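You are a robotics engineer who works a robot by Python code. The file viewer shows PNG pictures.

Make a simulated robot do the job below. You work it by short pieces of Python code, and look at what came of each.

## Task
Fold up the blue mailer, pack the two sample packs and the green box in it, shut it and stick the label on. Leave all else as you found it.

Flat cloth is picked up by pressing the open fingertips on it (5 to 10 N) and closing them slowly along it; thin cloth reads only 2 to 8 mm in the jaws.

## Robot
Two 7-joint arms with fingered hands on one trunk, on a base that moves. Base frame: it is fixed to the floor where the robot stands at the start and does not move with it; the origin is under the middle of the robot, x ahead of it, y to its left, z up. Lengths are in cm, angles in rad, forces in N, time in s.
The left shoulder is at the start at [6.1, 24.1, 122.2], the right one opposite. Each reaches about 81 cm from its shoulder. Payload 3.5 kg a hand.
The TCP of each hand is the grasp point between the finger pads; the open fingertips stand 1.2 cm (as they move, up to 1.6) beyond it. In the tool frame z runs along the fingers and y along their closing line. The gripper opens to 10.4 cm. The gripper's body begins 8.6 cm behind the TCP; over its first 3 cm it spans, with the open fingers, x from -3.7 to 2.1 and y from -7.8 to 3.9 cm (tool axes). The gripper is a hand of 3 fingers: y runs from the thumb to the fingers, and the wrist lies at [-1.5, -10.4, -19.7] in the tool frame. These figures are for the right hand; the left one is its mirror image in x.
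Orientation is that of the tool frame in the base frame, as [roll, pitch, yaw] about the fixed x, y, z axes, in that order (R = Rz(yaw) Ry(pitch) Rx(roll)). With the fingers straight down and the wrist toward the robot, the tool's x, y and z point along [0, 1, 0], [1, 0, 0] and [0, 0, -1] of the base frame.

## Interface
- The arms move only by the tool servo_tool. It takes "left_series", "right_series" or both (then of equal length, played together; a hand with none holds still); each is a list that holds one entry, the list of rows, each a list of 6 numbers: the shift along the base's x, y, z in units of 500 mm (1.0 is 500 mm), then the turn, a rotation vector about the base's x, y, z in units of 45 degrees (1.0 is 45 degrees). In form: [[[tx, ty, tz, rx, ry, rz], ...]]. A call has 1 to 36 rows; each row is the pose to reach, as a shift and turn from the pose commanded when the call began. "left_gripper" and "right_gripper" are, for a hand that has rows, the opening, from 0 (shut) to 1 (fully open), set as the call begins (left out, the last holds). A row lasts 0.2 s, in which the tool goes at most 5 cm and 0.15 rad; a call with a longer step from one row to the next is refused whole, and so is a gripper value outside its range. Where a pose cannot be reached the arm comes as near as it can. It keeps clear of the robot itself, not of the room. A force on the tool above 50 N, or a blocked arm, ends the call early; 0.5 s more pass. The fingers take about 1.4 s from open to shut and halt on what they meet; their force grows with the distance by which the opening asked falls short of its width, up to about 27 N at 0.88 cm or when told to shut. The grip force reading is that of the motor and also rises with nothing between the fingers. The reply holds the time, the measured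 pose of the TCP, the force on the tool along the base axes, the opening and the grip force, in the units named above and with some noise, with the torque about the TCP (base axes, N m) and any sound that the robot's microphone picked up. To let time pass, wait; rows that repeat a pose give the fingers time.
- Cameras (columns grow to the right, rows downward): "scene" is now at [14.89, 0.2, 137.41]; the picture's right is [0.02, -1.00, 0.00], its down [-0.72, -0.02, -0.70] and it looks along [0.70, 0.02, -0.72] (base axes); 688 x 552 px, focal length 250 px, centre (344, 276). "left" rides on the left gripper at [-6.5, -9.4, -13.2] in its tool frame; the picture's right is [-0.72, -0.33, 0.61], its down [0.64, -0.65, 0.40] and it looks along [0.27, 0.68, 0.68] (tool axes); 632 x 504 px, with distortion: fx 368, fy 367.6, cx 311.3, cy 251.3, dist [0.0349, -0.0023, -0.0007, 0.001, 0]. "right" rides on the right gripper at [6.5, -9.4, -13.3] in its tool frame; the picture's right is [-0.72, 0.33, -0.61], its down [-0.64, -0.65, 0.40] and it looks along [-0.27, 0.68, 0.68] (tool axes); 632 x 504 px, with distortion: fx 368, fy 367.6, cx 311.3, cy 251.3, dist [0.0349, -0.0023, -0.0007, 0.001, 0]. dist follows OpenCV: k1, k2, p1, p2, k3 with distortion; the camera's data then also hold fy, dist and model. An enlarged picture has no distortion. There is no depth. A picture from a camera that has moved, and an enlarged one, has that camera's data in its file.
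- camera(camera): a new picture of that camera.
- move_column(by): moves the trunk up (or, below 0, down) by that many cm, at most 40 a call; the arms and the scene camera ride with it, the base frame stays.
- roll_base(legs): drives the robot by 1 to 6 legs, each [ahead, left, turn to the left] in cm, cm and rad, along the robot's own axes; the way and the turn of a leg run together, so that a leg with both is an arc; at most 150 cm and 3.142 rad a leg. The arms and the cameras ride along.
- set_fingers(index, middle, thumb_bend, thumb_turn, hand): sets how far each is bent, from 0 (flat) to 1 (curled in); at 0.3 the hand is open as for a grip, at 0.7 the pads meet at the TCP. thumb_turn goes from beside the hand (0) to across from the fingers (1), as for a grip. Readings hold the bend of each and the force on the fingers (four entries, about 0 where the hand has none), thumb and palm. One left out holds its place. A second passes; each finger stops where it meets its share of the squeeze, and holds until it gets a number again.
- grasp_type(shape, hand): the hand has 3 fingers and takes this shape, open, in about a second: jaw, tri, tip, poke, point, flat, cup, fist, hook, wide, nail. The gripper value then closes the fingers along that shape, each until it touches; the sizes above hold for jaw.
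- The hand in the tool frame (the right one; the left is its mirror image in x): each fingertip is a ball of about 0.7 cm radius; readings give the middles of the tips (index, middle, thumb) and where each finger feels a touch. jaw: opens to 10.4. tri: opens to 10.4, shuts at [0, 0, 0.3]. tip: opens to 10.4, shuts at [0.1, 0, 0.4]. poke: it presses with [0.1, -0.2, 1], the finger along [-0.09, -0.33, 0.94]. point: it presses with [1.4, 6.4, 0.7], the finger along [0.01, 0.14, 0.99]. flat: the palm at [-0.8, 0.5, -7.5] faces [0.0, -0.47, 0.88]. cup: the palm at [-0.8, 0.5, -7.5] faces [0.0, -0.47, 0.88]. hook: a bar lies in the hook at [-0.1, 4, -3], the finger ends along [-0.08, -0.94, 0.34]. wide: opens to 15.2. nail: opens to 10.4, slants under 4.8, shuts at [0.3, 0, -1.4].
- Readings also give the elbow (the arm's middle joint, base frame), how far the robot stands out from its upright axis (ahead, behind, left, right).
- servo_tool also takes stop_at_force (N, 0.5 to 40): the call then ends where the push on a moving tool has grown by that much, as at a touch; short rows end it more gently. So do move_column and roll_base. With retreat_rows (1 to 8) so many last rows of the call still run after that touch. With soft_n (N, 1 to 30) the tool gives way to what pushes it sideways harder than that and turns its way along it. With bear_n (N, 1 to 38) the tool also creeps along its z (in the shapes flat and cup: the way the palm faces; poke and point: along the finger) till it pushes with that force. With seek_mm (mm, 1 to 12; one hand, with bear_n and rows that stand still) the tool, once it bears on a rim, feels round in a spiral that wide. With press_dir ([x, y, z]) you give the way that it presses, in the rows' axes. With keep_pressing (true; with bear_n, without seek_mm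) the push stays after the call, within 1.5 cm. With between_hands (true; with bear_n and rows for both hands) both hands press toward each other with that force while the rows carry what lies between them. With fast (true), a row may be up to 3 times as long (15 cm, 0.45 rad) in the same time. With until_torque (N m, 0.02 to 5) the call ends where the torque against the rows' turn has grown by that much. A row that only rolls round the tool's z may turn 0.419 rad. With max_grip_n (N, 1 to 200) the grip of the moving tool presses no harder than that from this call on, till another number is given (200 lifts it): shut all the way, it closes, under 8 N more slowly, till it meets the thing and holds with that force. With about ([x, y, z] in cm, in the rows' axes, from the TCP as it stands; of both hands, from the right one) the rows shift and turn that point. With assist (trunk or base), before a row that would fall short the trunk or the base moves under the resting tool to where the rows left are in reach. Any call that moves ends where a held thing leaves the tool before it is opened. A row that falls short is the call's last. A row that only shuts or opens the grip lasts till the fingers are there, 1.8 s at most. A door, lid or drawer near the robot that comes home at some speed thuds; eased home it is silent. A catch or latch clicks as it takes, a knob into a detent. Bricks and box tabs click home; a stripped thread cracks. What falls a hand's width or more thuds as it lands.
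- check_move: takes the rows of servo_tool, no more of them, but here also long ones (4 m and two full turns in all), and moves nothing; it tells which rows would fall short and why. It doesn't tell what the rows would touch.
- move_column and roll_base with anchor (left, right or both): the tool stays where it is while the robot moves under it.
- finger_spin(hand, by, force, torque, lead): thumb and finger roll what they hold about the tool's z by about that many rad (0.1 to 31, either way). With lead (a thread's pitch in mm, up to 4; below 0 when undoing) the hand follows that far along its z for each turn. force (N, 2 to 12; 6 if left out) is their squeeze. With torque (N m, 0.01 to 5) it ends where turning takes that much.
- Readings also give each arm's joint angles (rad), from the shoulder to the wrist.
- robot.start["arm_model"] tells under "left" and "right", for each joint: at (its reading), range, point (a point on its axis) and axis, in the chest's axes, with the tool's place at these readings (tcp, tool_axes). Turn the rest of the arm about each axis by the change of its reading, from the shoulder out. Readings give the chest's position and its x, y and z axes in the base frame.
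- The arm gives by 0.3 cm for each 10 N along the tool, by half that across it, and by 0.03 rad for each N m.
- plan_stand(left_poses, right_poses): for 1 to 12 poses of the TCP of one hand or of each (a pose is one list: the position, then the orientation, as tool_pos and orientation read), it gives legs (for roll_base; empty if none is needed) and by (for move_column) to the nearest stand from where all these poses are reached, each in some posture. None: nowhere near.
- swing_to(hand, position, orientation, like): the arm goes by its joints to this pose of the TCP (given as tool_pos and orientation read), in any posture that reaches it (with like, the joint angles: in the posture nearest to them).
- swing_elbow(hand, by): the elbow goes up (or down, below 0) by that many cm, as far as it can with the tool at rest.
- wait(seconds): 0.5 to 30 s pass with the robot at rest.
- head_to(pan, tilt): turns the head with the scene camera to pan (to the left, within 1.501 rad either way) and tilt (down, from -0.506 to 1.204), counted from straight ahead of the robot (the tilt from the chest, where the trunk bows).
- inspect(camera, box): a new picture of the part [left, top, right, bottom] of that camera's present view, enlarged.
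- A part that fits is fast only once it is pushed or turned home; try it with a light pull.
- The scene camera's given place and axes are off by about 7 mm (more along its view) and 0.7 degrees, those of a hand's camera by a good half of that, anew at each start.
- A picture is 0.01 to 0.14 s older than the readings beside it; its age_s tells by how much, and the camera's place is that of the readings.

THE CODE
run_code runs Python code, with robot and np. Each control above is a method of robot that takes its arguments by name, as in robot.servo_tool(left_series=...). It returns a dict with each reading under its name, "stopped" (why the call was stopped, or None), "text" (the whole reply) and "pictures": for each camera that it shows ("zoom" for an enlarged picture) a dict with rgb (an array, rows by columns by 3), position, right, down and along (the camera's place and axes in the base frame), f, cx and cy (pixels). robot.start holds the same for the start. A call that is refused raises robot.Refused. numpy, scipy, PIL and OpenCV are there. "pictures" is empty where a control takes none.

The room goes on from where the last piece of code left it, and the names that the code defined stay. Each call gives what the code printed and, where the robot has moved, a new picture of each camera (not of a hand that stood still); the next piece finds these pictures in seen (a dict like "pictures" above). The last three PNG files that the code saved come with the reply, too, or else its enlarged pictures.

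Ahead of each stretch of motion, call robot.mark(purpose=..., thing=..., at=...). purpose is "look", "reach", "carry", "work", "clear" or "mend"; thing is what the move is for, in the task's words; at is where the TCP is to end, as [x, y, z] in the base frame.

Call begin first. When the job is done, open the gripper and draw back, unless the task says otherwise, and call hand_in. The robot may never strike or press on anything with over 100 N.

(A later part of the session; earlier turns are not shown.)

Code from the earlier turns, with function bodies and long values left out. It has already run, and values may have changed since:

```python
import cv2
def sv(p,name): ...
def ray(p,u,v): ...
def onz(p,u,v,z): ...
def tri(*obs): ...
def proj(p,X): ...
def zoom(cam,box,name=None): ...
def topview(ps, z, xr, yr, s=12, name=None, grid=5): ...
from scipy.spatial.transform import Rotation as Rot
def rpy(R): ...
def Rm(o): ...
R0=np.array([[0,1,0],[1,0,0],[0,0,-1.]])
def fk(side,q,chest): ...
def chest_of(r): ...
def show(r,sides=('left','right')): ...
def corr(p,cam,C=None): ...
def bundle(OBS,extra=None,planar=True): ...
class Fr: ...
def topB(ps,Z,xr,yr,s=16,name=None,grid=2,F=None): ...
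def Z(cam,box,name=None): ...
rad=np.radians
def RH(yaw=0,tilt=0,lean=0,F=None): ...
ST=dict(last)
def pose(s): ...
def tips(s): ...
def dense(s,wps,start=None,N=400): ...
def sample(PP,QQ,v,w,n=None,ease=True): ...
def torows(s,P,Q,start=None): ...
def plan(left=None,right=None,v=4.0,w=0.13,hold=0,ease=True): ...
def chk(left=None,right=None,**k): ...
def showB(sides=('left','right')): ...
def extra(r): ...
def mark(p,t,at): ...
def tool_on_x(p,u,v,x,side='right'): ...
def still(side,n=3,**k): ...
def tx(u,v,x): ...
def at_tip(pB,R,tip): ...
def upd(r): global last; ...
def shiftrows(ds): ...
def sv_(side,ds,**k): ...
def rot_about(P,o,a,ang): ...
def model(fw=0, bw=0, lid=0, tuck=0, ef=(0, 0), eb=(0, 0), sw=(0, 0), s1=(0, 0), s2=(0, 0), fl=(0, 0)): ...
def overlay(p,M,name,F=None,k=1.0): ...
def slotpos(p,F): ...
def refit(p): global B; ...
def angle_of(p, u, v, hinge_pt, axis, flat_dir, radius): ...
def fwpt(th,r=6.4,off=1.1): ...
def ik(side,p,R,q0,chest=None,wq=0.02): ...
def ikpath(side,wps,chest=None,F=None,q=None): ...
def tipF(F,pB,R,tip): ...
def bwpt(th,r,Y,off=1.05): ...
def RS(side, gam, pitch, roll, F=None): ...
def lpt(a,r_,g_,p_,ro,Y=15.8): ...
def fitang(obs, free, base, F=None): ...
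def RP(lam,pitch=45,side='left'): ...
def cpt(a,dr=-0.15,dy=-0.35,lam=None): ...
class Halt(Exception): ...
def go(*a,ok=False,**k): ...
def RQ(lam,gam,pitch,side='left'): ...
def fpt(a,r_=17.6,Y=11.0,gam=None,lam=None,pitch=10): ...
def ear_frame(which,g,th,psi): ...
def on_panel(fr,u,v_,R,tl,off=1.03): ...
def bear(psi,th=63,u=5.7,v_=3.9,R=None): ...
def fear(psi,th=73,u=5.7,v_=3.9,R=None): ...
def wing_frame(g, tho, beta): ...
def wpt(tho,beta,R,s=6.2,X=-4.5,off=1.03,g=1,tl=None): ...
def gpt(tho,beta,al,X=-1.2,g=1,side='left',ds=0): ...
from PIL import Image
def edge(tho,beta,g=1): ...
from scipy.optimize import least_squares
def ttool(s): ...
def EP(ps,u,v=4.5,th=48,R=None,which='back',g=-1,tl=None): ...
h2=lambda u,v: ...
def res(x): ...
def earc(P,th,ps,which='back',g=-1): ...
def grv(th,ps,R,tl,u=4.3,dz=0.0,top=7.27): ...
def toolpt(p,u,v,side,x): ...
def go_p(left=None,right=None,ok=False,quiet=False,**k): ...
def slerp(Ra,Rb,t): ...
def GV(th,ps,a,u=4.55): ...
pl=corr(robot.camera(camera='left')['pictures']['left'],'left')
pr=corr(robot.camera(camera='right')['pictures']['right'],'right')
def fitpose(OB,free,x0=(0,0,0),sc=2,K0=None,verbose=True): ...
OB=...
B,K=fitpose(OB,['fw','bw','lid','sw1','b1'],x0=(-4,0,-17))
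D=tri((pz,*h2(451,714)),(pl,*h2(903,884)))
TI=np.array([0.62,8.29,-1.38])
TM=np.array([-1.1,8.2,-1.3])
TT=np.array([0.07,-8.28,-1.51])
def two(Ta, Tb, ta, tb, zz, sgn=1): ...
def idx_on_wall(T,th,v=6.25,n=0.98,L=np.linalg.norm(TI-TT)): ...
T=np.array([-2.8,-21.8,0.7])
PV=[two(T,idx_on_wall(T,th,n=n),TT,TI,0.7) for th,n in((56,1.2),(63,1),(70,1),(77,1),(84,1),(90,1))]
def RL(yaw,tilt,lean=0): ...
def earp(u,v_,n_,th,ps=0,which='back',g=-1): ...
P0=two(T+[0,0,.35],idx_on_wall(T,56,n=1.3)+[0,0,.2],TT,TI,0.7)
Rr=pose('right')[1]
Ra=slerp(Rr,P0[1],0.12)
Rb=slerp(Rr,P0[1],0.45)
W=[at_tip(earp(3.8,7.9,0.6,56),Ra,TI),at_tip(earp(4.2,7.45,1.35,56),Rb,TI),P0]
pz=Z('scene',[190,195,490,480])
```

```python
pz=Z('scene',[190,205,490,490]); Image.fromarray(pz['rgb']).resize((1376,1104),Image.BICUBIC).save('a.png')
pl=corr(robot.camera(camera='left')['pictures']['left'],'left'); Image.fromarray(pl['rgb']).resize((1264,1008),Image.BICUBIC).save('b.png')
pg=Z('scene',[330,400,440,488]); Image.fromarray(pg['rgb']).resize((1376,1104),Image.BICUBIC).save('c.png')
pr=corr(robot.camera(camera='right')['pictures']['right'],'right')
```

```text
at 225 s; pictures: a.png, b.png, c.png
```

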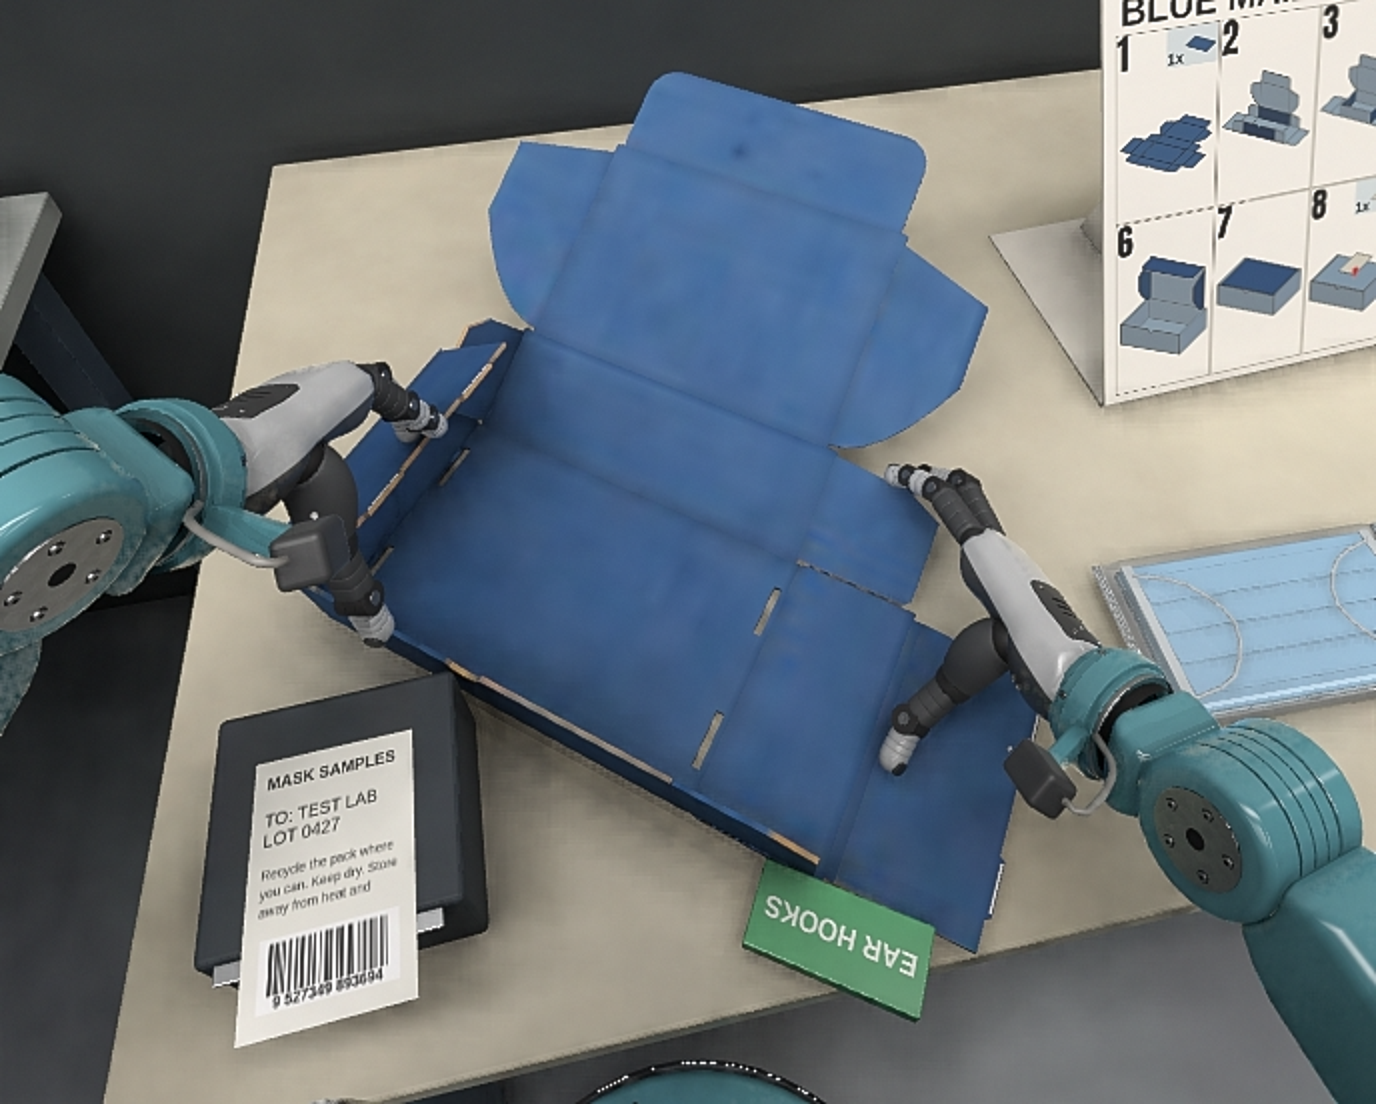

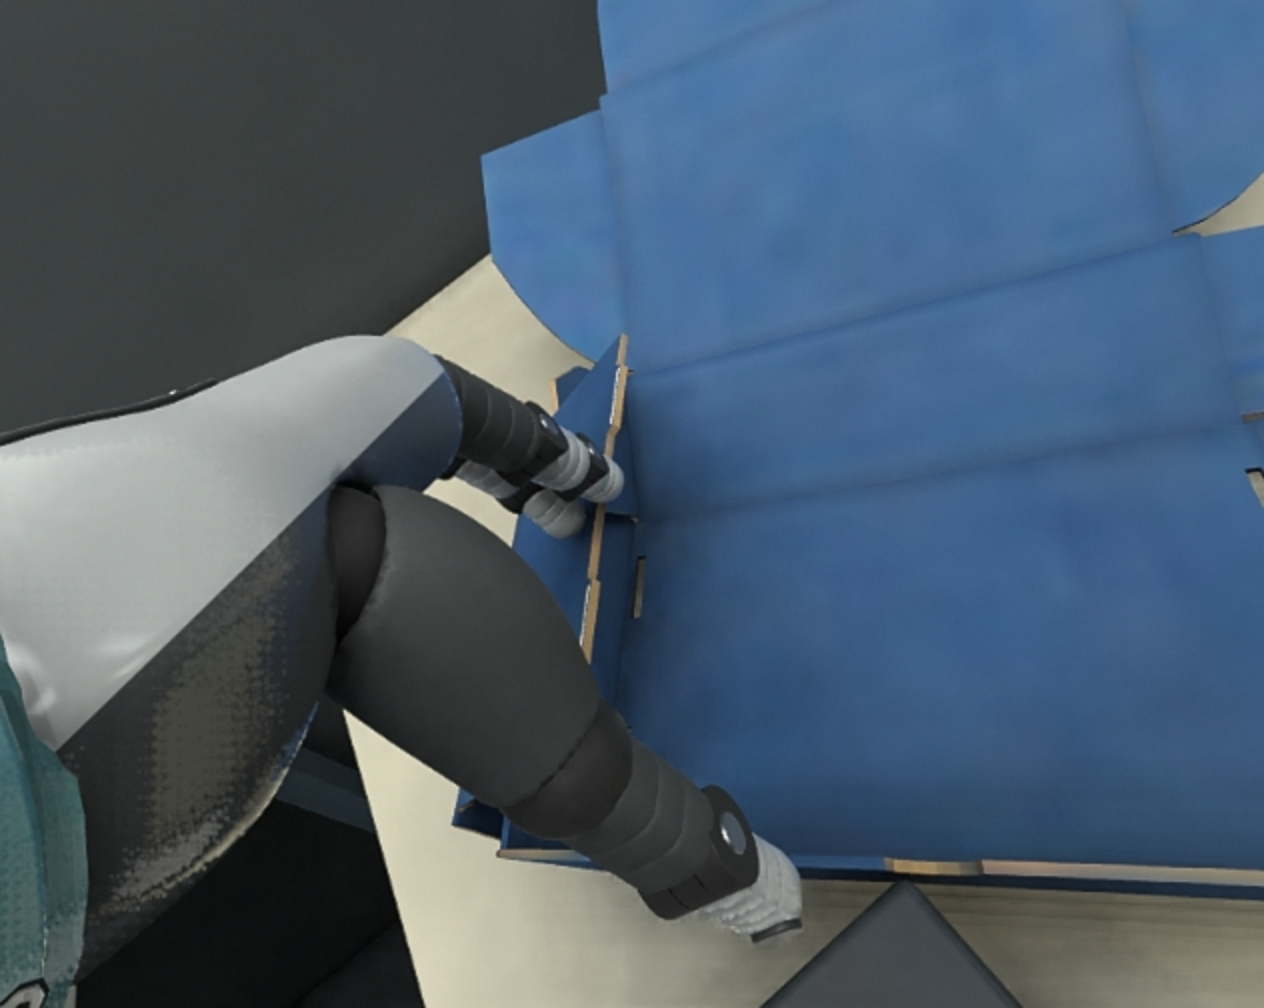

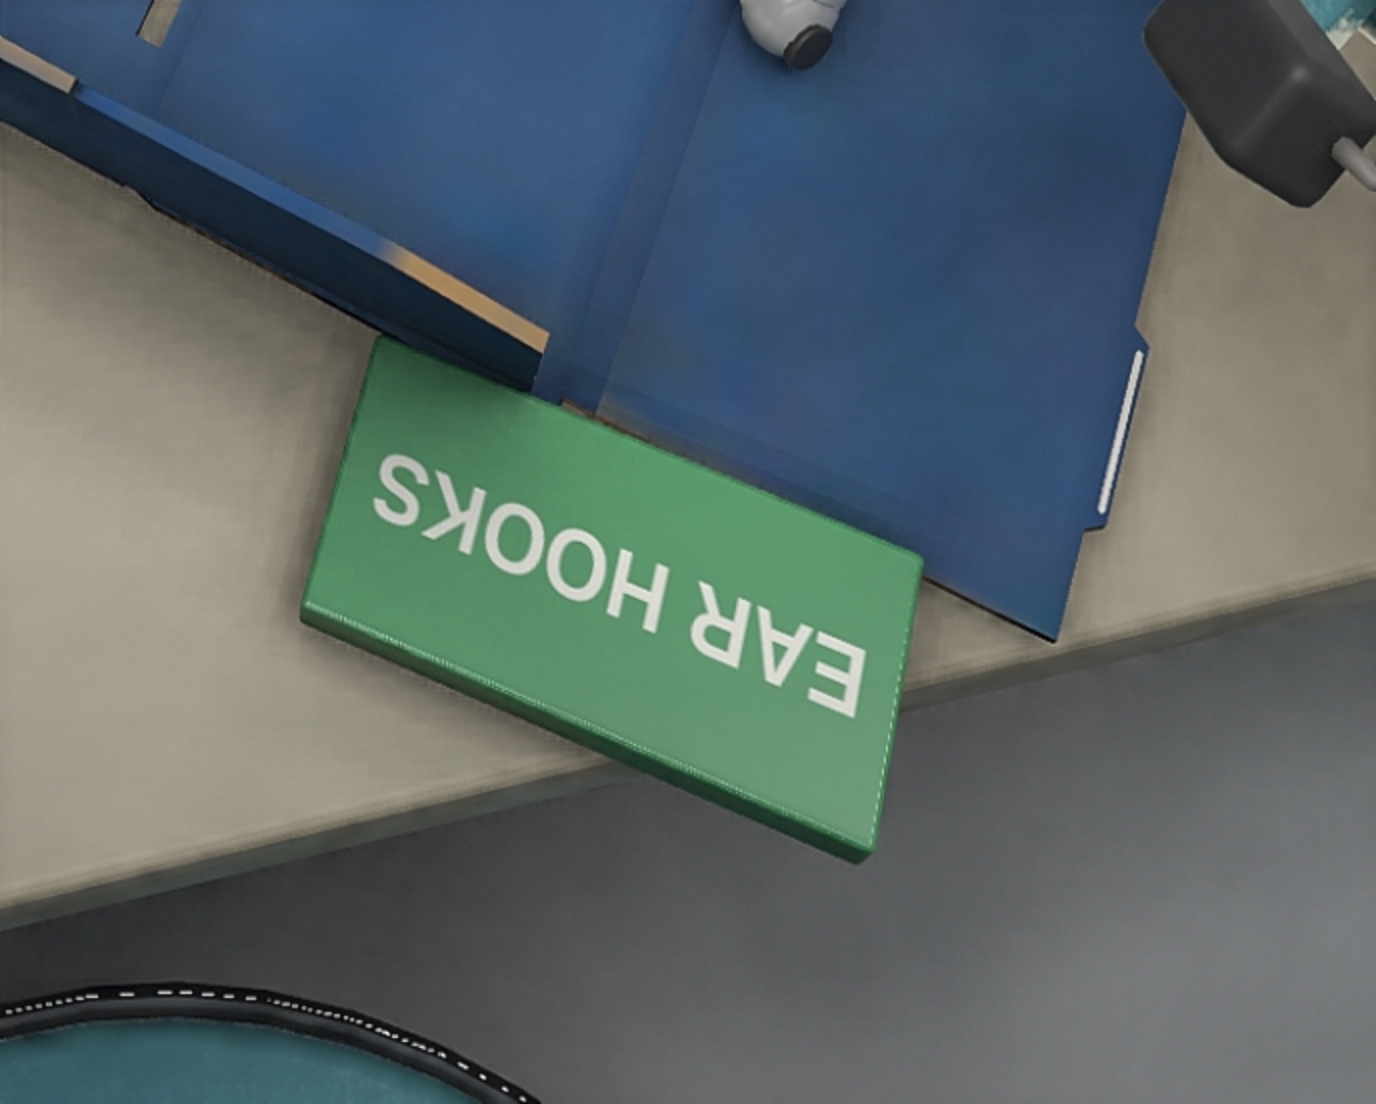

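```python
OB=[(pz,'pt',(4.3,-12.08,0),768,611),(pz,'pt',(-4.3,-12.08,0),708,740),(pz,'in0',1,976,952),(pz,'pt',(8.1,12.4,0),483,424),(pz,'pt',(8.1,-12.4,0),799,563),(pz,'pt',(4.3,12.08,0),454,467),
(pz,'lid',2,619,144),(pz,'lid',1,908,236),(pz,'lid',0,828,446),(pz,'front',1,671,779),(pz,'in1',2,505,344),(pz,'in1',1,360,526),(pz,'out1',2,439,350),(pz,'eb1',2,493,320),(pz,'eb1',3,470,326),
(pl,'pt',(8.1,12.4,0),637,519),(pl,'pt',(8.1,-12.4,0),1243,417),(pl,'lid',2,599,98),(pl,'lid',0,1172,232),(pl,'front',5,497,854),(pl,'in1',2,624,336),(pl,'out1',1,453,824),(pl,'eb1',3,554,380)]
K.update(bw=28,fw=92)
B,K=fitpose(OB,['fw','bw','lid','sw1','b1','eb1'],x0=(-1,0,-4)); print(B.o,np.degrees(B.h))
print('dispenser corner',B.b(D[0]))
for u,v in((303,603),(875,852),(924,557),(380,335)): g_=onz(pg,*h2(u,v),82.2); print('green',g_.round(1),B.b(g_))
for u,v in((0,908),(1376,572)): print('table edge',onz(pg,*h2(u,v),80.0).round(1))
showB(); print(earc(B.b(tips('right')),K['bw'],0))
overlay(pz,model(**K),'a.png',k=2); overlay(pr,model(**K),'c.png',k=2)
```

```text
shift [-0.56  0.01 -3.82] {'fw': 83.0, 'bw': 34.5, 'lid': -7.4, 'sw1': 78.5, 'b1': 68.3, 'eb1': 77.7} res [0.9, 1.2, 0.7, 0.6, 2.0, 1.3, 1.5, 1.5, 1.0, 0.6, 1.4, 9.7, 2.8, 24.6, 6.0, 2.7, 4.4, 1.1, 2.5, 1.2, 0.4, 1.2, 1.4]
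[68.78  3.69 80.3 ] -22.550601443971193
dispenser corner [-9.21  0.95  5.78]
green [50.2 -8.2 82.2] [-12.64 -18.1    1.9 ]
green [ 47.7 -16.6  82.2] [-11.71 -26.78   1.9 ]
green [ 51.4 -17.6  82.2] [ -7.91 -26.37   1.9 ]
green [53.8 -9.3 82.2] [ -8.86 -17.72   1.9 ]
table edge [46.4 -3.9 80. ]
table edge [ 52.  -25.2  80. ]
left B [-5.59  5.52 13.32] tips [[-0.07, 7.53, 13.24], [-0.76, 8.98, 12.64], [-10.87, 2.82, 13.24]] F [-0.1, 0.8, -0.3] open 9.72 g 0.1 ff [0.0, 0.7, 0.1, 0.0, 0.1, 0.0] elb [36.2, 30.07, 96.22] q [0.208, 0.466, -0.311, 2.421, 0.37, -1.625, 0.744]
right B [  6.91 -18.38   0.82] tips [[14.65, -16.52, 3.8], [15.21, -17.33, 2.4], [-0.83, -22.0, 0.55]] F [3.2, -1.4, 11.0] open 15.18 g 0.1 ff [6.6, 0.0, 0.0, 0.1, 7.5, 0.1] elb [29.27, -41.44, 95.41] q [-0.169, 0.372, -0.304, 1.948, 0.557, -0.49, 0.546]
[[4.12, 7.55, 0.57], [4.93, 7.22, 2.05], [9.6, -7.05, -5.51]]
at 225 s; pictures: a.png, c.png
```

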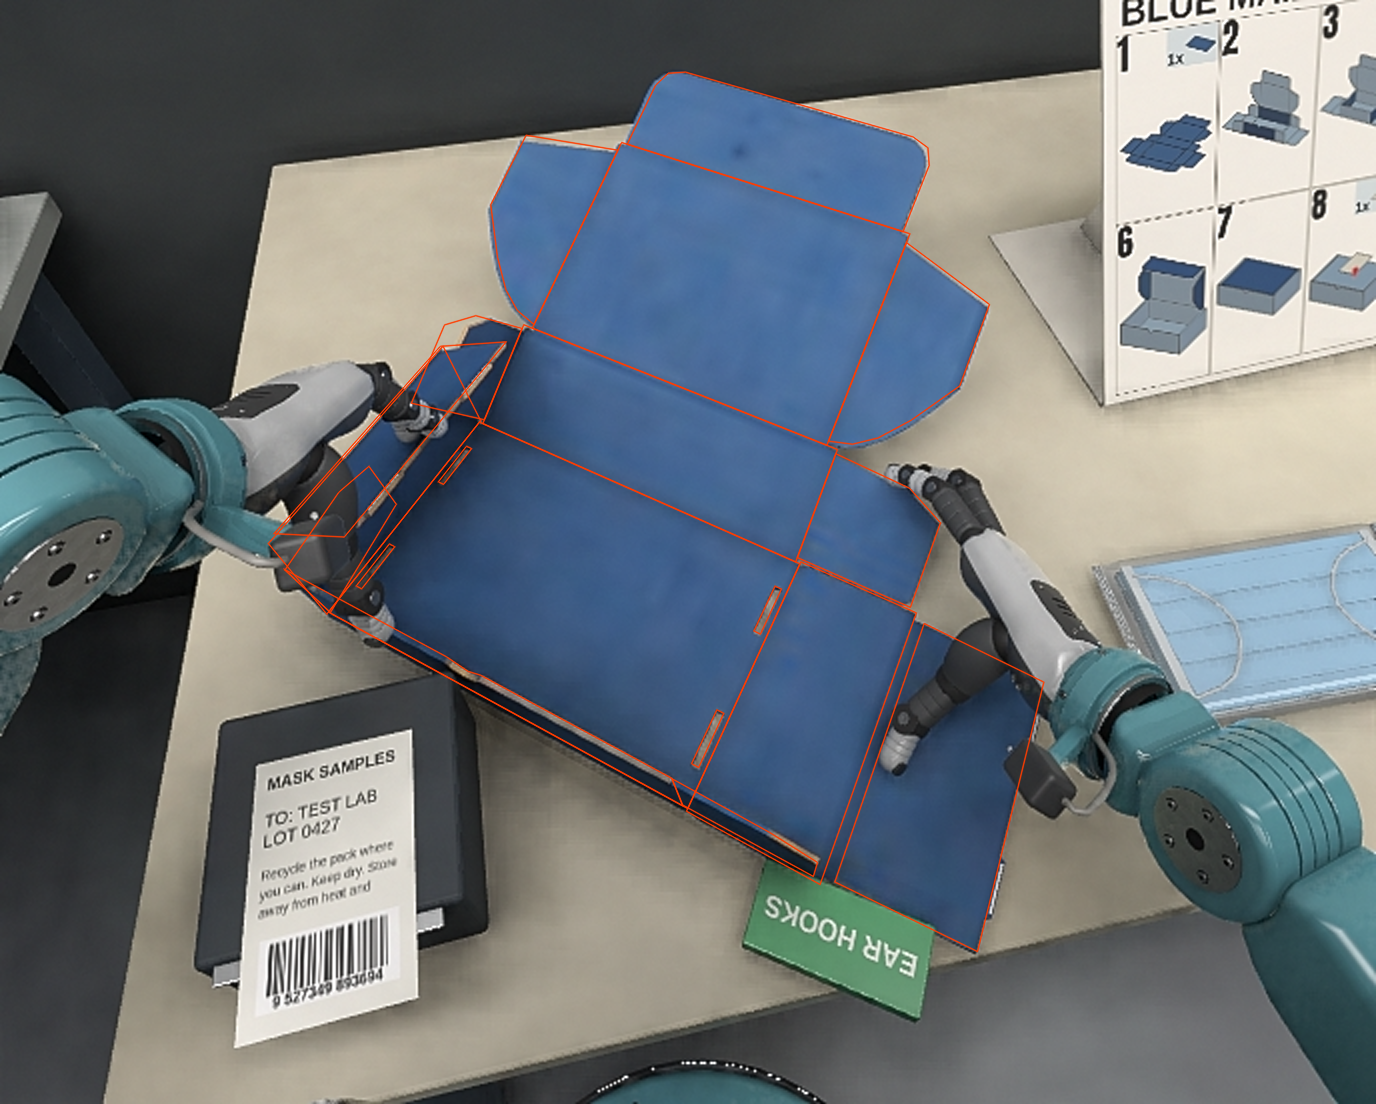

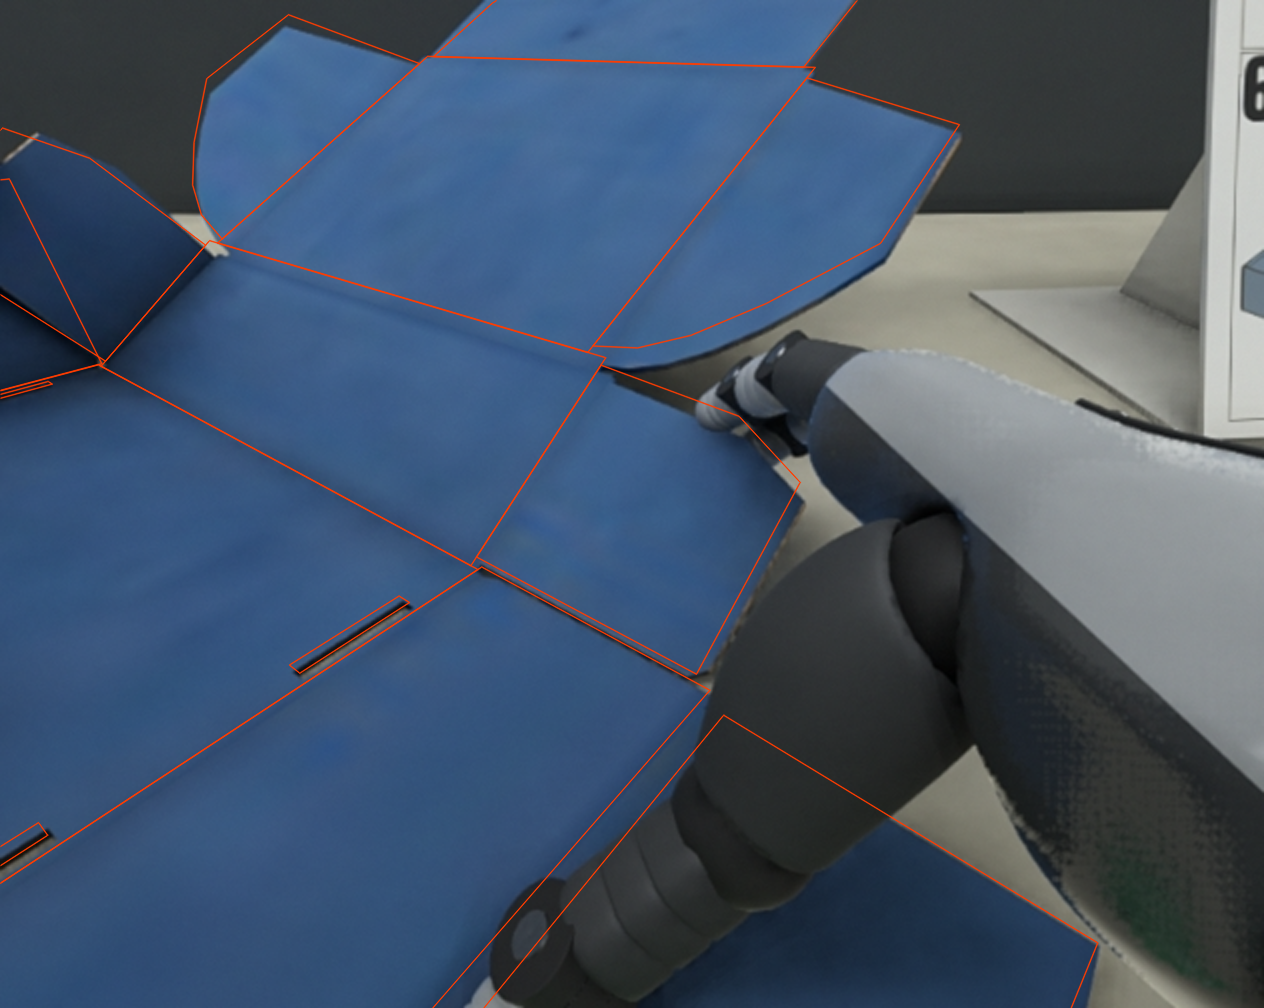

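```python
tt=ttool('right'); TIc,TTc=tt[0],tt[2]; T=B.b(tips('right')[2]); Lw=np.linalg.norm(TIc-TTc)
zz=-(B.R.T@pose('right')[1])[2,2]; print(T,zz)
def onsph(Y,Z_,L): return np.array([T[0]+np.sqrt(L*L-(Y-T[1])**2-(Z_-T[2])**2),Y,Z_])
W=[two(T,onsph(-16.7,4.9,Lw),TTc,TIc,zz),two(T,onsph(-17.8,5.9,Lw),TTc,TIc,zz)]
print(B.b(two(T,B.b(tips('right')[0]),TTc,TIc,zz)[0]),B.b(pose('right')[0]))
mark('mend','blue mailer: lift the index off the right back ear',W[-1][0])
r=go(right=W,v=0.35,w=0.03,hold=2,bear_n=13,press_dir=[0,0,-1],keep_pressing=True)
print(ST['right_touch'])
pz=Z('scene',[190,205,490,490]); overlay(pz,model(**K),'a.png',k=2)
```

```text
[ -0.83 -22.     0.55] 0.703785443023338
[  6.91 -18.38   0.82] [  6.91 -18.38   0.82]
  > right joints allow a turn about the tool's z of: [0.175, -5.061]
right B [  6.88 -18.87   1.73] tips [[14.32, -17.43, 5.43], [15.0, -18.43, 4.23], [-0.9, -21.97, 0.48]] F [2.3, 0.8, 13.2] open 15.11 g 0.0 ff [0.1, 0.0, 0.0, 0.0, 14.2, 0.0] elb [26.25, -38.8, 95.1] q [-0.264, 0.267, -0.244, 2.004, 0.41, -0.433, 0.504]
[None, None, [-0.33, -8.83, -1.26]]
at 227 s; pictures: scene, right, a.png
```

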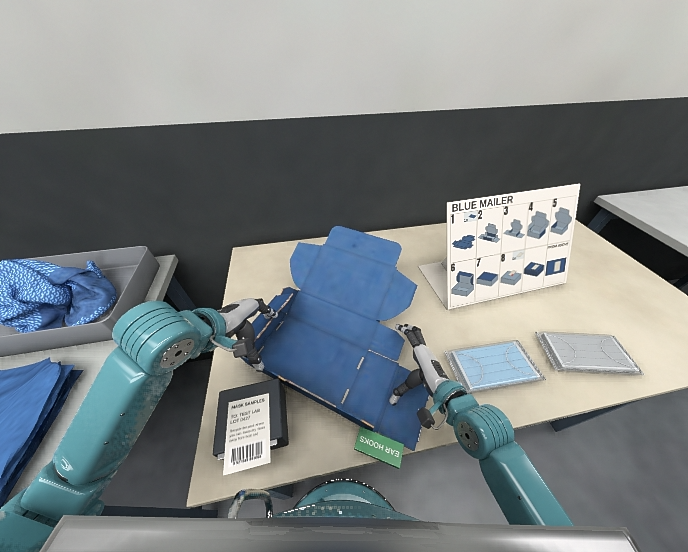

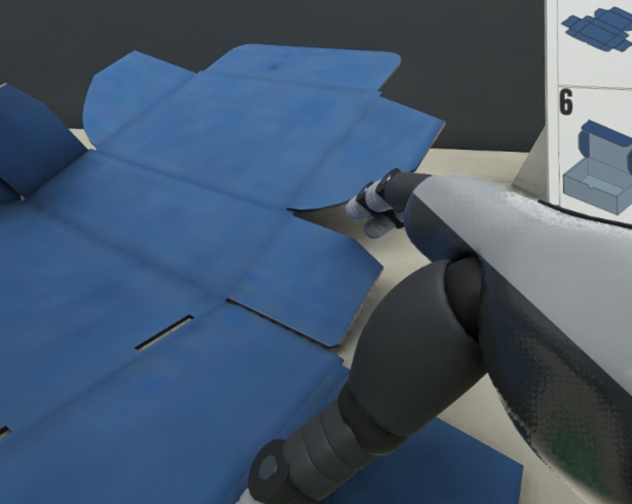

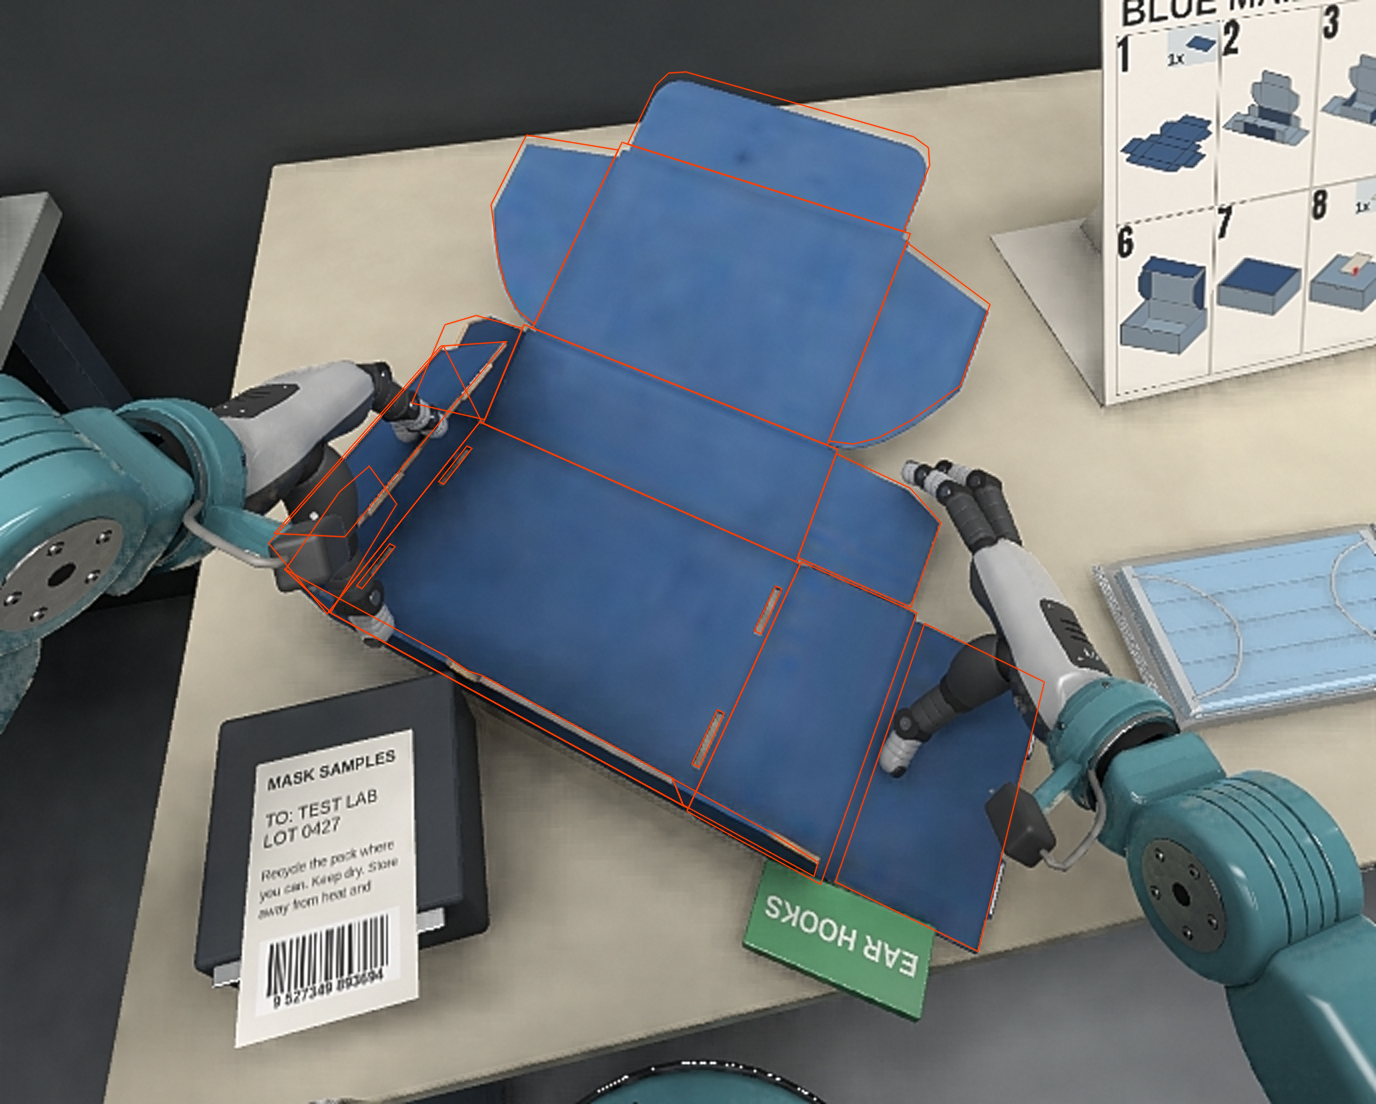

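```python
def finger_pts(which,bend):
    # joint centres (tool frame, right hand) for bends up to 0.3
    if which=='i': P=np.array([[.62,5.85,.3],[.62,5.3,-1.4],[.65,4.7,-3.6],[.8,2.0,-7.7]])
    else: P=np.array([[-1.1,5.95,.38],[-1.1,6.3,-1.6],[-1.15,6.3,-4.2],[-1.4,2.4,-7.8]])
    a=rad(17.7)*(0.3-bend)/0.15; c=P[3]; Q=P-c
    Q[:,1],Q[:,2]=Q[:,1]*np.cos(a)+Q[:,2]*np.sin(a),-Q[:,1]*np.sin(a)+Q[:,2]*np.cos(a)
    return Q+c
def caps(P,rr=(.7,.78,.88,1.25),n=6):
    out=[]
    for i in range(len(P)-1):
        for t in np.linspace(0,1,n,endpoint=False): out.append(np.r_[P[i]+(P[i+1]-P[i])*t,rr[i]+(rr[i+1]-rr[i])*t])
    out.append(np.r_[P[-1],rr[-1]]); return np.array(out)
PALM=np.array([[x,y,z,1.5] for x in(.5,-1.5) for y,z in((1,-9),(-1,-10),(-3,-11),(-4.5,-12.5))]+[[0,-3,-9,1.7],[0,-5,-6.5,1.5],[0,-6.5,-4,1.1]])
def polyd(X,poly):
    n=np.cross(poly[1]-poly[0],poly[2]-poly[0]); n/=np.linalg.norm(n); best=None
    e1=(poly[1]-poly[0])/np.linalg.norm(poly[1]-poly[0]); e2=np.cross(n,e1)
    p2=np.c_[(poly-poly[0])@e1,(poly-poly[0])@e2].astype(np.float32); q=X-poly[0]
    if cv2.pointPolygonTest(p2,(float(q@e1),float(q@e2)),False)>=0: return X-n*(q@n)
    for a,b in zip(poly,np.roll(poly,-1,0)):
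        t=np.clip((X-a)@(b-a)/((b-a)@(b-a)),0,1); c=a+t*(b-a)
        if best is None or np.linalg.norm(X-c)<np.linalg.norm(X-best): best=c
    return best
def clear(C,w_,poly,mir=False):
    C=C.copy()
    if mir: C[:,0]*=-1
    X=B.b(w_[0]+C[:,:3]@w_[1].T); best=(99,)
    for x,r_ in zip(X,C[:,3]):
        c=polyd(x,poly); d=np.linalg.norm(x-c)-r_-.14
        if d<best[0]: best=(d,c,(c-x)/np.linalg.norm(c-x))
    return best
def backpolys(th,lid=-5):
    P=lambda uv,a=0:np.array([earp(u,min(v,7.8)+max(v-7.8,0)*np.cos(rad(a)),.14-max(v-7.8,0)*np.sin(rad(a)),th) for u,v in uv])
    return P([(-10,.3),(7.7,.3),(7.7,5.8),(5.2,7.0),(0,7.3),(0,7.8),(-10,7.8)]),P([(-10,7.9),(-.7,7.9),(1,8.2),(2.5,9.3),(4.2,11.2),(6,14.3),(6,20.7),(-10,20.7)],lid)
tt=ttool('right'); TTc=tt[2]; T=B.b(tips('right')[2]); print(tt.round(2),T, finger_pts('i',.15)[0],finger_pts('m',.15)[0])
TJ=np.array([.62,5.85,.3]); Lj=np.linalg.norm(TJ-TTc)
CI=caps(finger_pts('i',.3)); CM=caps(finger_pts('m',.16))
for zz_ in(.7,.58):
  print('zz',zz_)
  for Y,Z_ in((-19.3,.75),(-18.8,1.6),(-18.2,2.8),(-17.4,4),(-16.2,5),(-14.8,5.8),(-13.5,6.1)):
    w_=two(T,onsph(Y,Z_,Lj),TTc,TJ,zz_)
    for th in np.arange(110,30,-1.):
        c=clear(CI,w_,backpolys(th)[0])
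        if c[0]<0: break
    E_,F_=backpolys(th+.5); o,e,v,n=ear_frame('back',-1,th,0)
    print(Y,Z_,'th',th,'at',np.round(earc(c[1],th,0)[0][:2],1),'nrm',np.round([c[2]@e,c[2]@v,c[2]@n],2),'| mid-ear %.1f palm-ear %.1f flap i %.1f m %.1f p %.1f'%(clear(CM,w_,E_)[0],clear(PALM,w_,E_)[0],clear(CI,w_,F_)[0],clear(CM,w_,F_)[0],clear(PALM,w_,F_)[0]),'midZ %.1f'%B.b(w_[0]+w_[1]@CM[0,:3])[2],'wrist',B.b(w_[0]+w_[1]@[-1.5,-10.4,-19.7]).round(0))
```

```text
[[ 0.6   8.29 -1.42]
 [-1.1   8.35 -1.26]
 [-0.   -8.33 -1.5 ]] [ -0.9  -21.97   0.48] [ 0.62  8.1  -1.25] [-1.1   8.27 -1.09]
zz 0.7
-19.3 0.75 th 34.0 at [7.7 4.8] nrm [-0.8 -0.  -0.6] | mid-ear 2.8 palm-ear 6.8 flap i 5.9 m 6.6 p 11.9 midZ 0.6 wrist [ -3. -36.  12.]
-18.8 1.6 th 47.0 at [7.7 5.1] nrm [-0.61 -0.   -0.8 ] | mid-ear 3.0 palm-ear 6.2 flap i 5.7 m 6.6 p 10.8 midZ 1.5 wrist [ -3. -36.  12.]
-18.2 2.8 th 62.0 at [7.7 5.8] nrm [-0.59 -0.06 -0.81] | mid-ear 3.4 palm-ear 5.5 flap i 5.4 m 6.5 p 9.5 midZ 2.9 wrist [ -3. -37.  11.]
-17.4 4 th 70.0 at [7.3 6. ] nrm [-0.27 -0.56 -0.78] | mid-ear 3.1 palm-ear 5.2 flap i 4.4 m 5.7 p 8.6 midZ 4.4 wrist [ -3. -37.  11.]
-16.2 5 th 78.0 at [6.  6.6] nrm [-0.14 -0.3  -0.94] | mid-ear 2.7 palm-ear 4.7 flap i 3.3 m 4.7 p 7.3 midZ 5.5 wrist [ -3. -37.  11.]
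-14.8 5.8 th 86.0 at [5.1 7. ] nrm [-0.03 -0.56 -0.83] | mid-ear 2.4 palm-ear 3.9 flap i 2.1 m 3.9 p 5.9 midZ 6.5 wrist [ -1. -37.  10.]
-13.5 6.1 th 92.0 at [3.3 7.1] nrm [-0.01 -0.22 -0.97] | mid-ear 2.1 palm-ear 3.0 flap i 1.3 m 3.3 p 4.7 midZ 6.9 wrist [  0. -37.  10.]
zz 0.58
-19.3 0.75 th 31.0 at [7.7 4.8] nrm [-0.64  0.   -0.77] | mid-ear 2.8 palm-ear 7.0 flap i 5.8 m 6.5 p 12.6 midZ 0.2 wrist [ -3. -38.  10.]
-18.8 1.6 th 43.0 at [7.7 5. ] nrm [-0.49  0.   -0.87] | mid-ear 3.0 palm-ear 6.6 flap i 5.5 m 6.6 p 11.6 midZ 1.2 wrist [ -2. -38.   9.]
-18.2 2.8 th 57.0 at [7.7 5.6] nrm [-0.58  0.   -0.81] | mid-ear 3.3 palm-ear 6.0 flap i 5.1 m 6.5 p 10.5 midZ 2.6 wrist [ -2. -38.   9.]
-17.4 4 th 68.0 at [7.6 5.8] nrm [-0.23 -0.47 -0.85] | mid-ear 3.3 palm-ear 5.4 flap i 4.4 m 6.0 p 9.4 midZ 4.0 wrist [ -2. -38.   9.]
-16.2 5 th 76.0 at [6.5 6.4] nrm [-0.22 -0.46 -0.86] | mid-ear 2.7 palm-ear 4.6 flap i 3.3 m 5.1 p 8.1 midZ 5.2 wrist [ -1. -39.   8.]
-14.8 5.8 th 84.0 at [5.3 7. ] nrm [-0.14 -0.3  -0.94] | mid-ear 2.2 palm-ear 3.7 flap i 2.2 m 4.2 p 6.8 midZ 6.1 wrist [  0. -39.   8.]
-13.5 6.1 th 90.0 at [3.8 7.1] nrm [-0.01 -0.15 -0.99] | mid-ear 1.7 palm-ear 2.7 flap i 1.3 m 3.6 p 5.6 midZ 6.5 wrist [  2. -38.   8.]
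at 227 s; pictures: none, as the robot has not moved
```

```python
S0=two(T,onsph(-19.6,0.95,Lj),TTc,TJ,0.7); S1=two(T,onsph(-19.8,3.0,Lj),TTc,TJ,0.7)
CIw=caps(finger_pts('i',.15)); E_,F_=backpolys(34,-9)
p0,Rr=pose('right')
for w_ in((p0,Rr),(0.5*(p0+S1[0]),slerp(Rr,S1[1],.5)),S1,(0.5*(S0[0]+S1[0]),slerp(S0[1],S1[1],.5)),S0):
    print('clear %.1f %.1f'%(clear(CIw,w_,E_)[0],clear(CM,w_,E_)[0]),np.round([B.b(w_[0]+w_[1]@x) for x in tt],1).tolist())
print([round(clear(caps(finger_pts('i',b)),S0,E_)[0],2) for b in(.18,.22,.26,.3)])
tl=ttool('left')
def lw(tho,beta,R,s=6.6,X=-0.8,n=0.9,tip=None):
    o,e,v,nn=wing_frame(1,tho,beta); return at_tip(o+s*e+X*v+n*nn,R,tl[1] if tip is None else tip)
LW=lw(64,72,RS('left',-8,75,0)); print(np.round([B.b(LW[0]+LW[1]@x) for x in tl],1).tolist())
chk(right=[S1,S0],v=.6,w=.05); chk(left=[LW],v=1,w=.08)
```

```text
clear 0.6 0.2 [[14.3, -17.4, 5.4], [15.0, -18.4, 4.2], [-0.9, -22.0, 0.5]]
clear 0.9 1.2 [[14.8, -19.2, 5.1], [15.3, -20.2, 3.8], [-0.9, -22.0, 0.5]]
clear 1.7 2.1 [[15.2, -21.0, 4.7], [15.6, -22.0, 3.4], [-0.9, -22.0, 0.5]]
clear 1.3 2.4 [[15.4, -20.9, 3.5], [15.7, -21.9, 2.2], [-0.9, -22.0, 0.5]]
clear 1.2 2.8 [[15.6, -20.7, 2.3], [15.8, -21.8, 1.0], [-0.9, -22.0, 0.5]]
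[np.float64(0.84), np.float64(0.49), np.float64(0.27), np.float64(0.08)]
[[-1.1, 10.3, 13.5], [-0.8, 11.9, 12.9], [-12.7, 12.5, 13.5]]
9 rows: every row is in reach
right fingertips at the last pose, as now bent (base frame): [[75.1, -21.5, 82.4], [74.9, -22.6, 81.1], [59.5, -16.3, 80.0]]
9 rows: every row is in reach
left fingertips at the last pose, as now bent (base frame): [[71.8, 13.6, 93.8], [72.6, 15.0, 93.3], [62.0, 20.2, 93.8]]
at 228 s; pictures: scene
```

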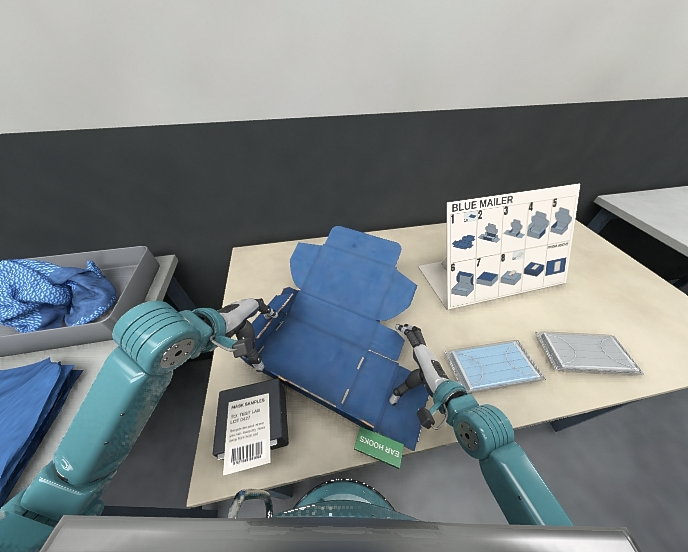

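```python
def tpath(side,tip,wps,n=4,start=None):
    # poses such that the tool point `tip` runs straight between box-frame points
    p,R=start or pose(side); a=B.b(p+R@tip); out=[]
    for pb,Rb in wps:
        Rb=R if Rb is None else Rb; pb=np.array(pb,float)
        for t in np.linspace(0,1,n+1)[1:]: out.append(at_tip(a+(pb-a)*t,slerp(R,Rb,t),tip))
        a,R=pb,Rb
    return out
mark('mend','blue mailer: ease the left wing outward',LW[0])
r=go(left=tpath('left',tl[1],[(B.b(LW[0]+LW[1]@tl[1]),LW[1])]),v=1.6,w=0.09); print(ST['left_touch'])
assert ST['left_finger forces'][1]+ST['left_finger forces'][0]>0.3
mark('reach','blue mailer: right back ear',S0[0])
r=go(right=[S1,S0],v=.6,w=.05,bear_n=13,press_dir=[0,0,-1],keep_pressing=True)
pz=Z('scene',[190,205,490,490]); K.update(bw=34,lid=-9,eb=[0,88],sw=[0,64],s1=[0,36],s2=[0,36]); overlay(pz,model(**K),'a.png',k=2)
```

```text
> left joints allow a turn about the tool's z of: [3.142, -2.443]
left B [-6.76 11.91 13.67] tips [[-1.08, 10.4, 13.63], [-0.77, 12.0, 13.01], [-12.63, 12.71, 13.55]] F [0.2, 0.4, 0.7] open 9.58 g 0.1 ff [0.8, 0.9, 0.0, 0.0, 0.2, 0.0] elb [37.27, 37.09, 101.5] q [0.295, 0.733, -0.127, 2.107, 1.133, -1.407, 0.04]
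[[-0.22, 5.75, 0.74], [0.65, 6.27, 1.13], None]
  > right joints allow a turn about the tool's z of: [0.0, -5.236]
right B [  7.6  -20.51   0.26] tips [[15.71, -20.77, 2.56], [15.96, -21.83, 1.24], [-0.83, -22.07, 0.59]] F [2.0, -1.4, 8.3] open 15.1 g 0.1 ff [0.1, 0.0, 0.0, 0.1, 8.1, 0.0] elb [24.29, -32.85, 94.7] q [-0.318, 0.063, -0.105, 2.011, 0.34, -0.553, 0.581]
at 232 s; pictures: scene, right, left, a.png
```

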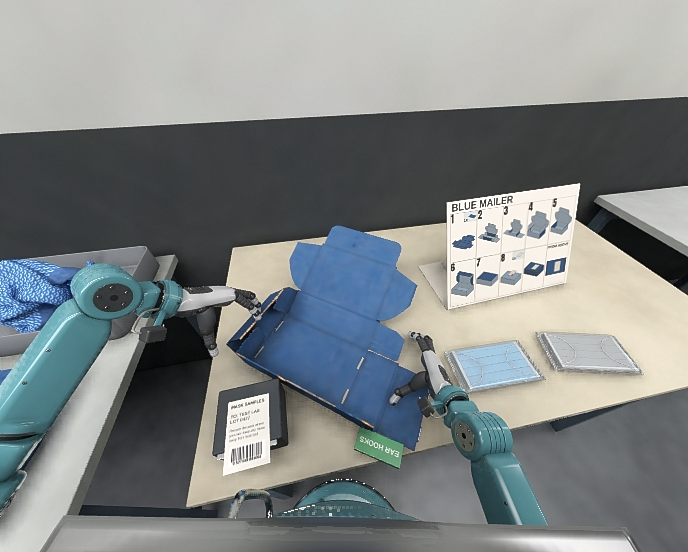

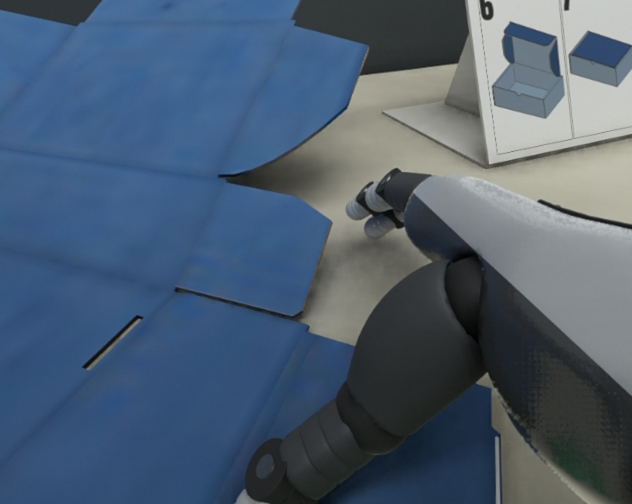

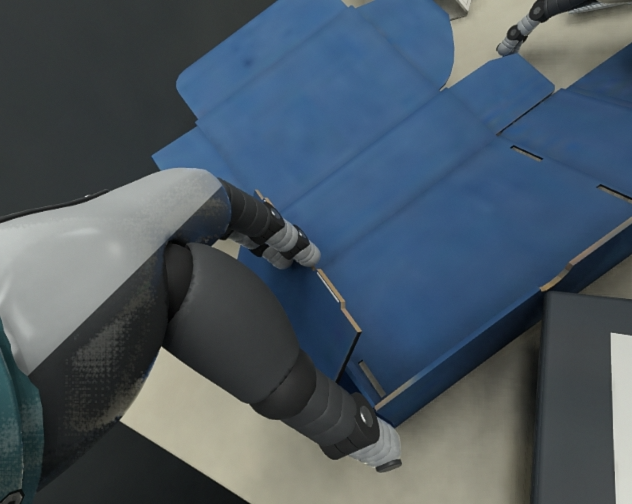

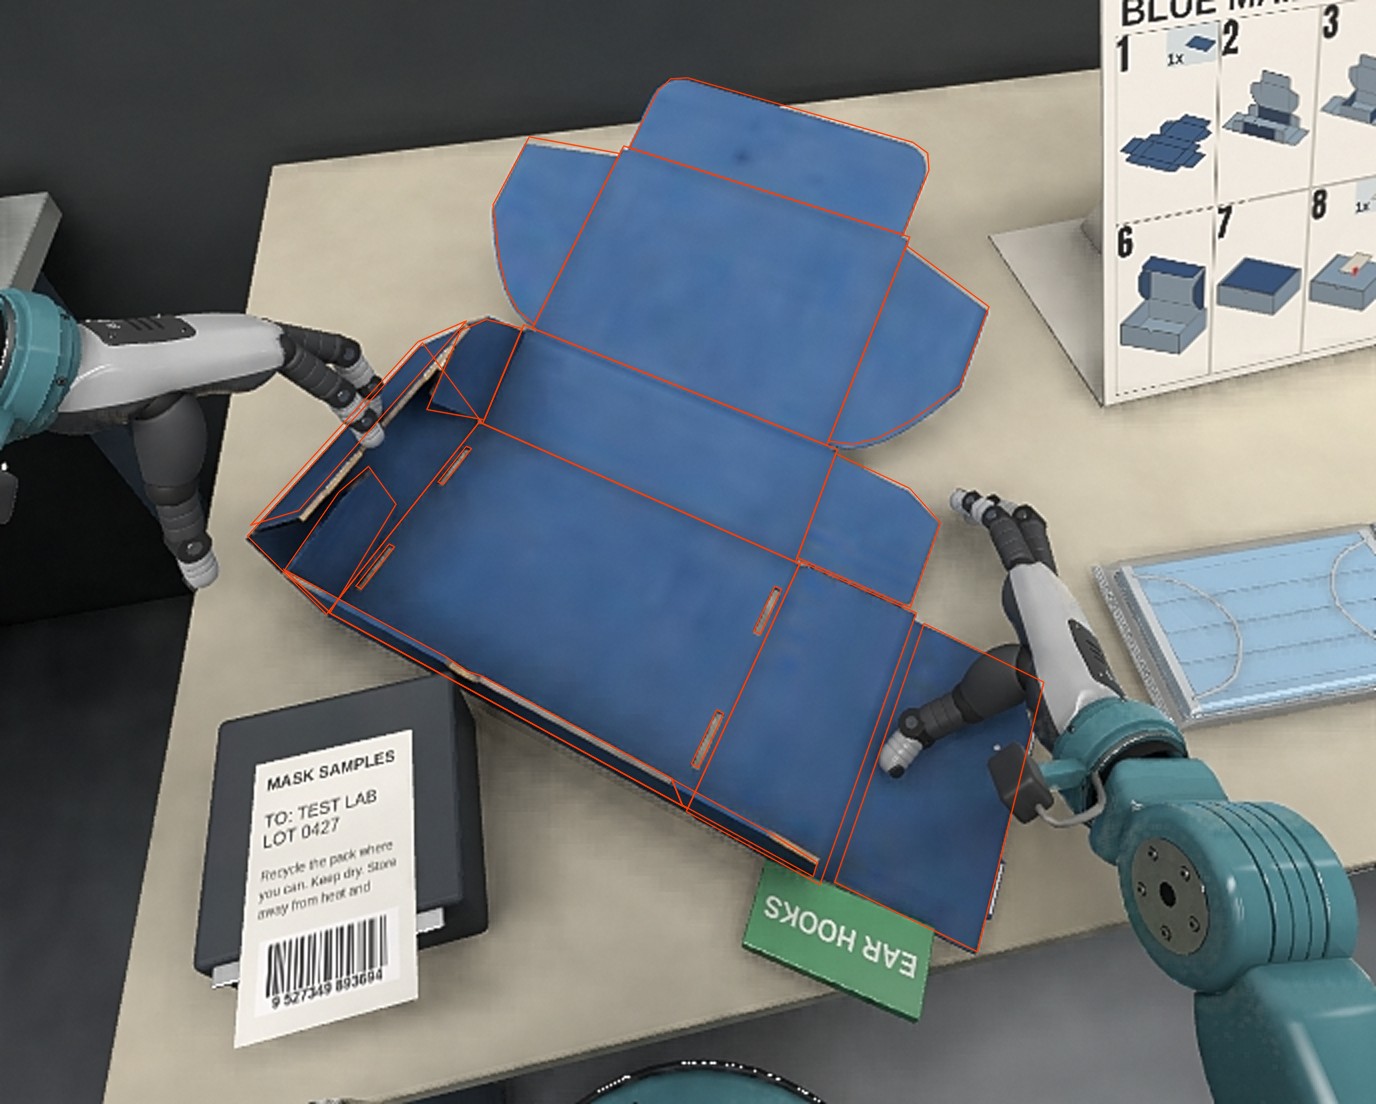

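```python
r=upd(robot.set_fingers(index=0.3,hand='right')); extra(r); showB(['right']); print(ST['right_fingertips'],ST['right_bend'],ST['right_touch'])
print(earc(B.b(tips('right')),34,0))
prz=Z('right',[230,120,470,312]); overlay(prz,model(**K),'b.png',k=1.5)
```

```text
right B [  7.38 -20.69   0.12] tips [[14.45, -20.19, 1.49], [15.77, -21.96, 0.9], [-0.99, -22.08, 0.49]] F [-1.6, -2.1, 17.2] open 14.08 g 8.7 ff [0.1, 0.0, 0.0, 0.0, 16.9, 0.0] elb [24.11, -33.44, 94.72] q [-0.312, 0.068, -0.103, 2.011, 0.353, -0.576, 0.59]
[[0.67, 7.17, -0.42], [-1.1, 8.35, -1.26], [0.09, -8.37, -1.46]] [0.21, 0.16, 0.0, 1.0] [None, None, [-0.32, -8.39, -1.08]]
[[7.79, 6.1, 2.31], [9.56, 6.86, 3.54], [9.68, -7.26, -5.49]]
at 236 s; pictures: scene, right, b.png
```

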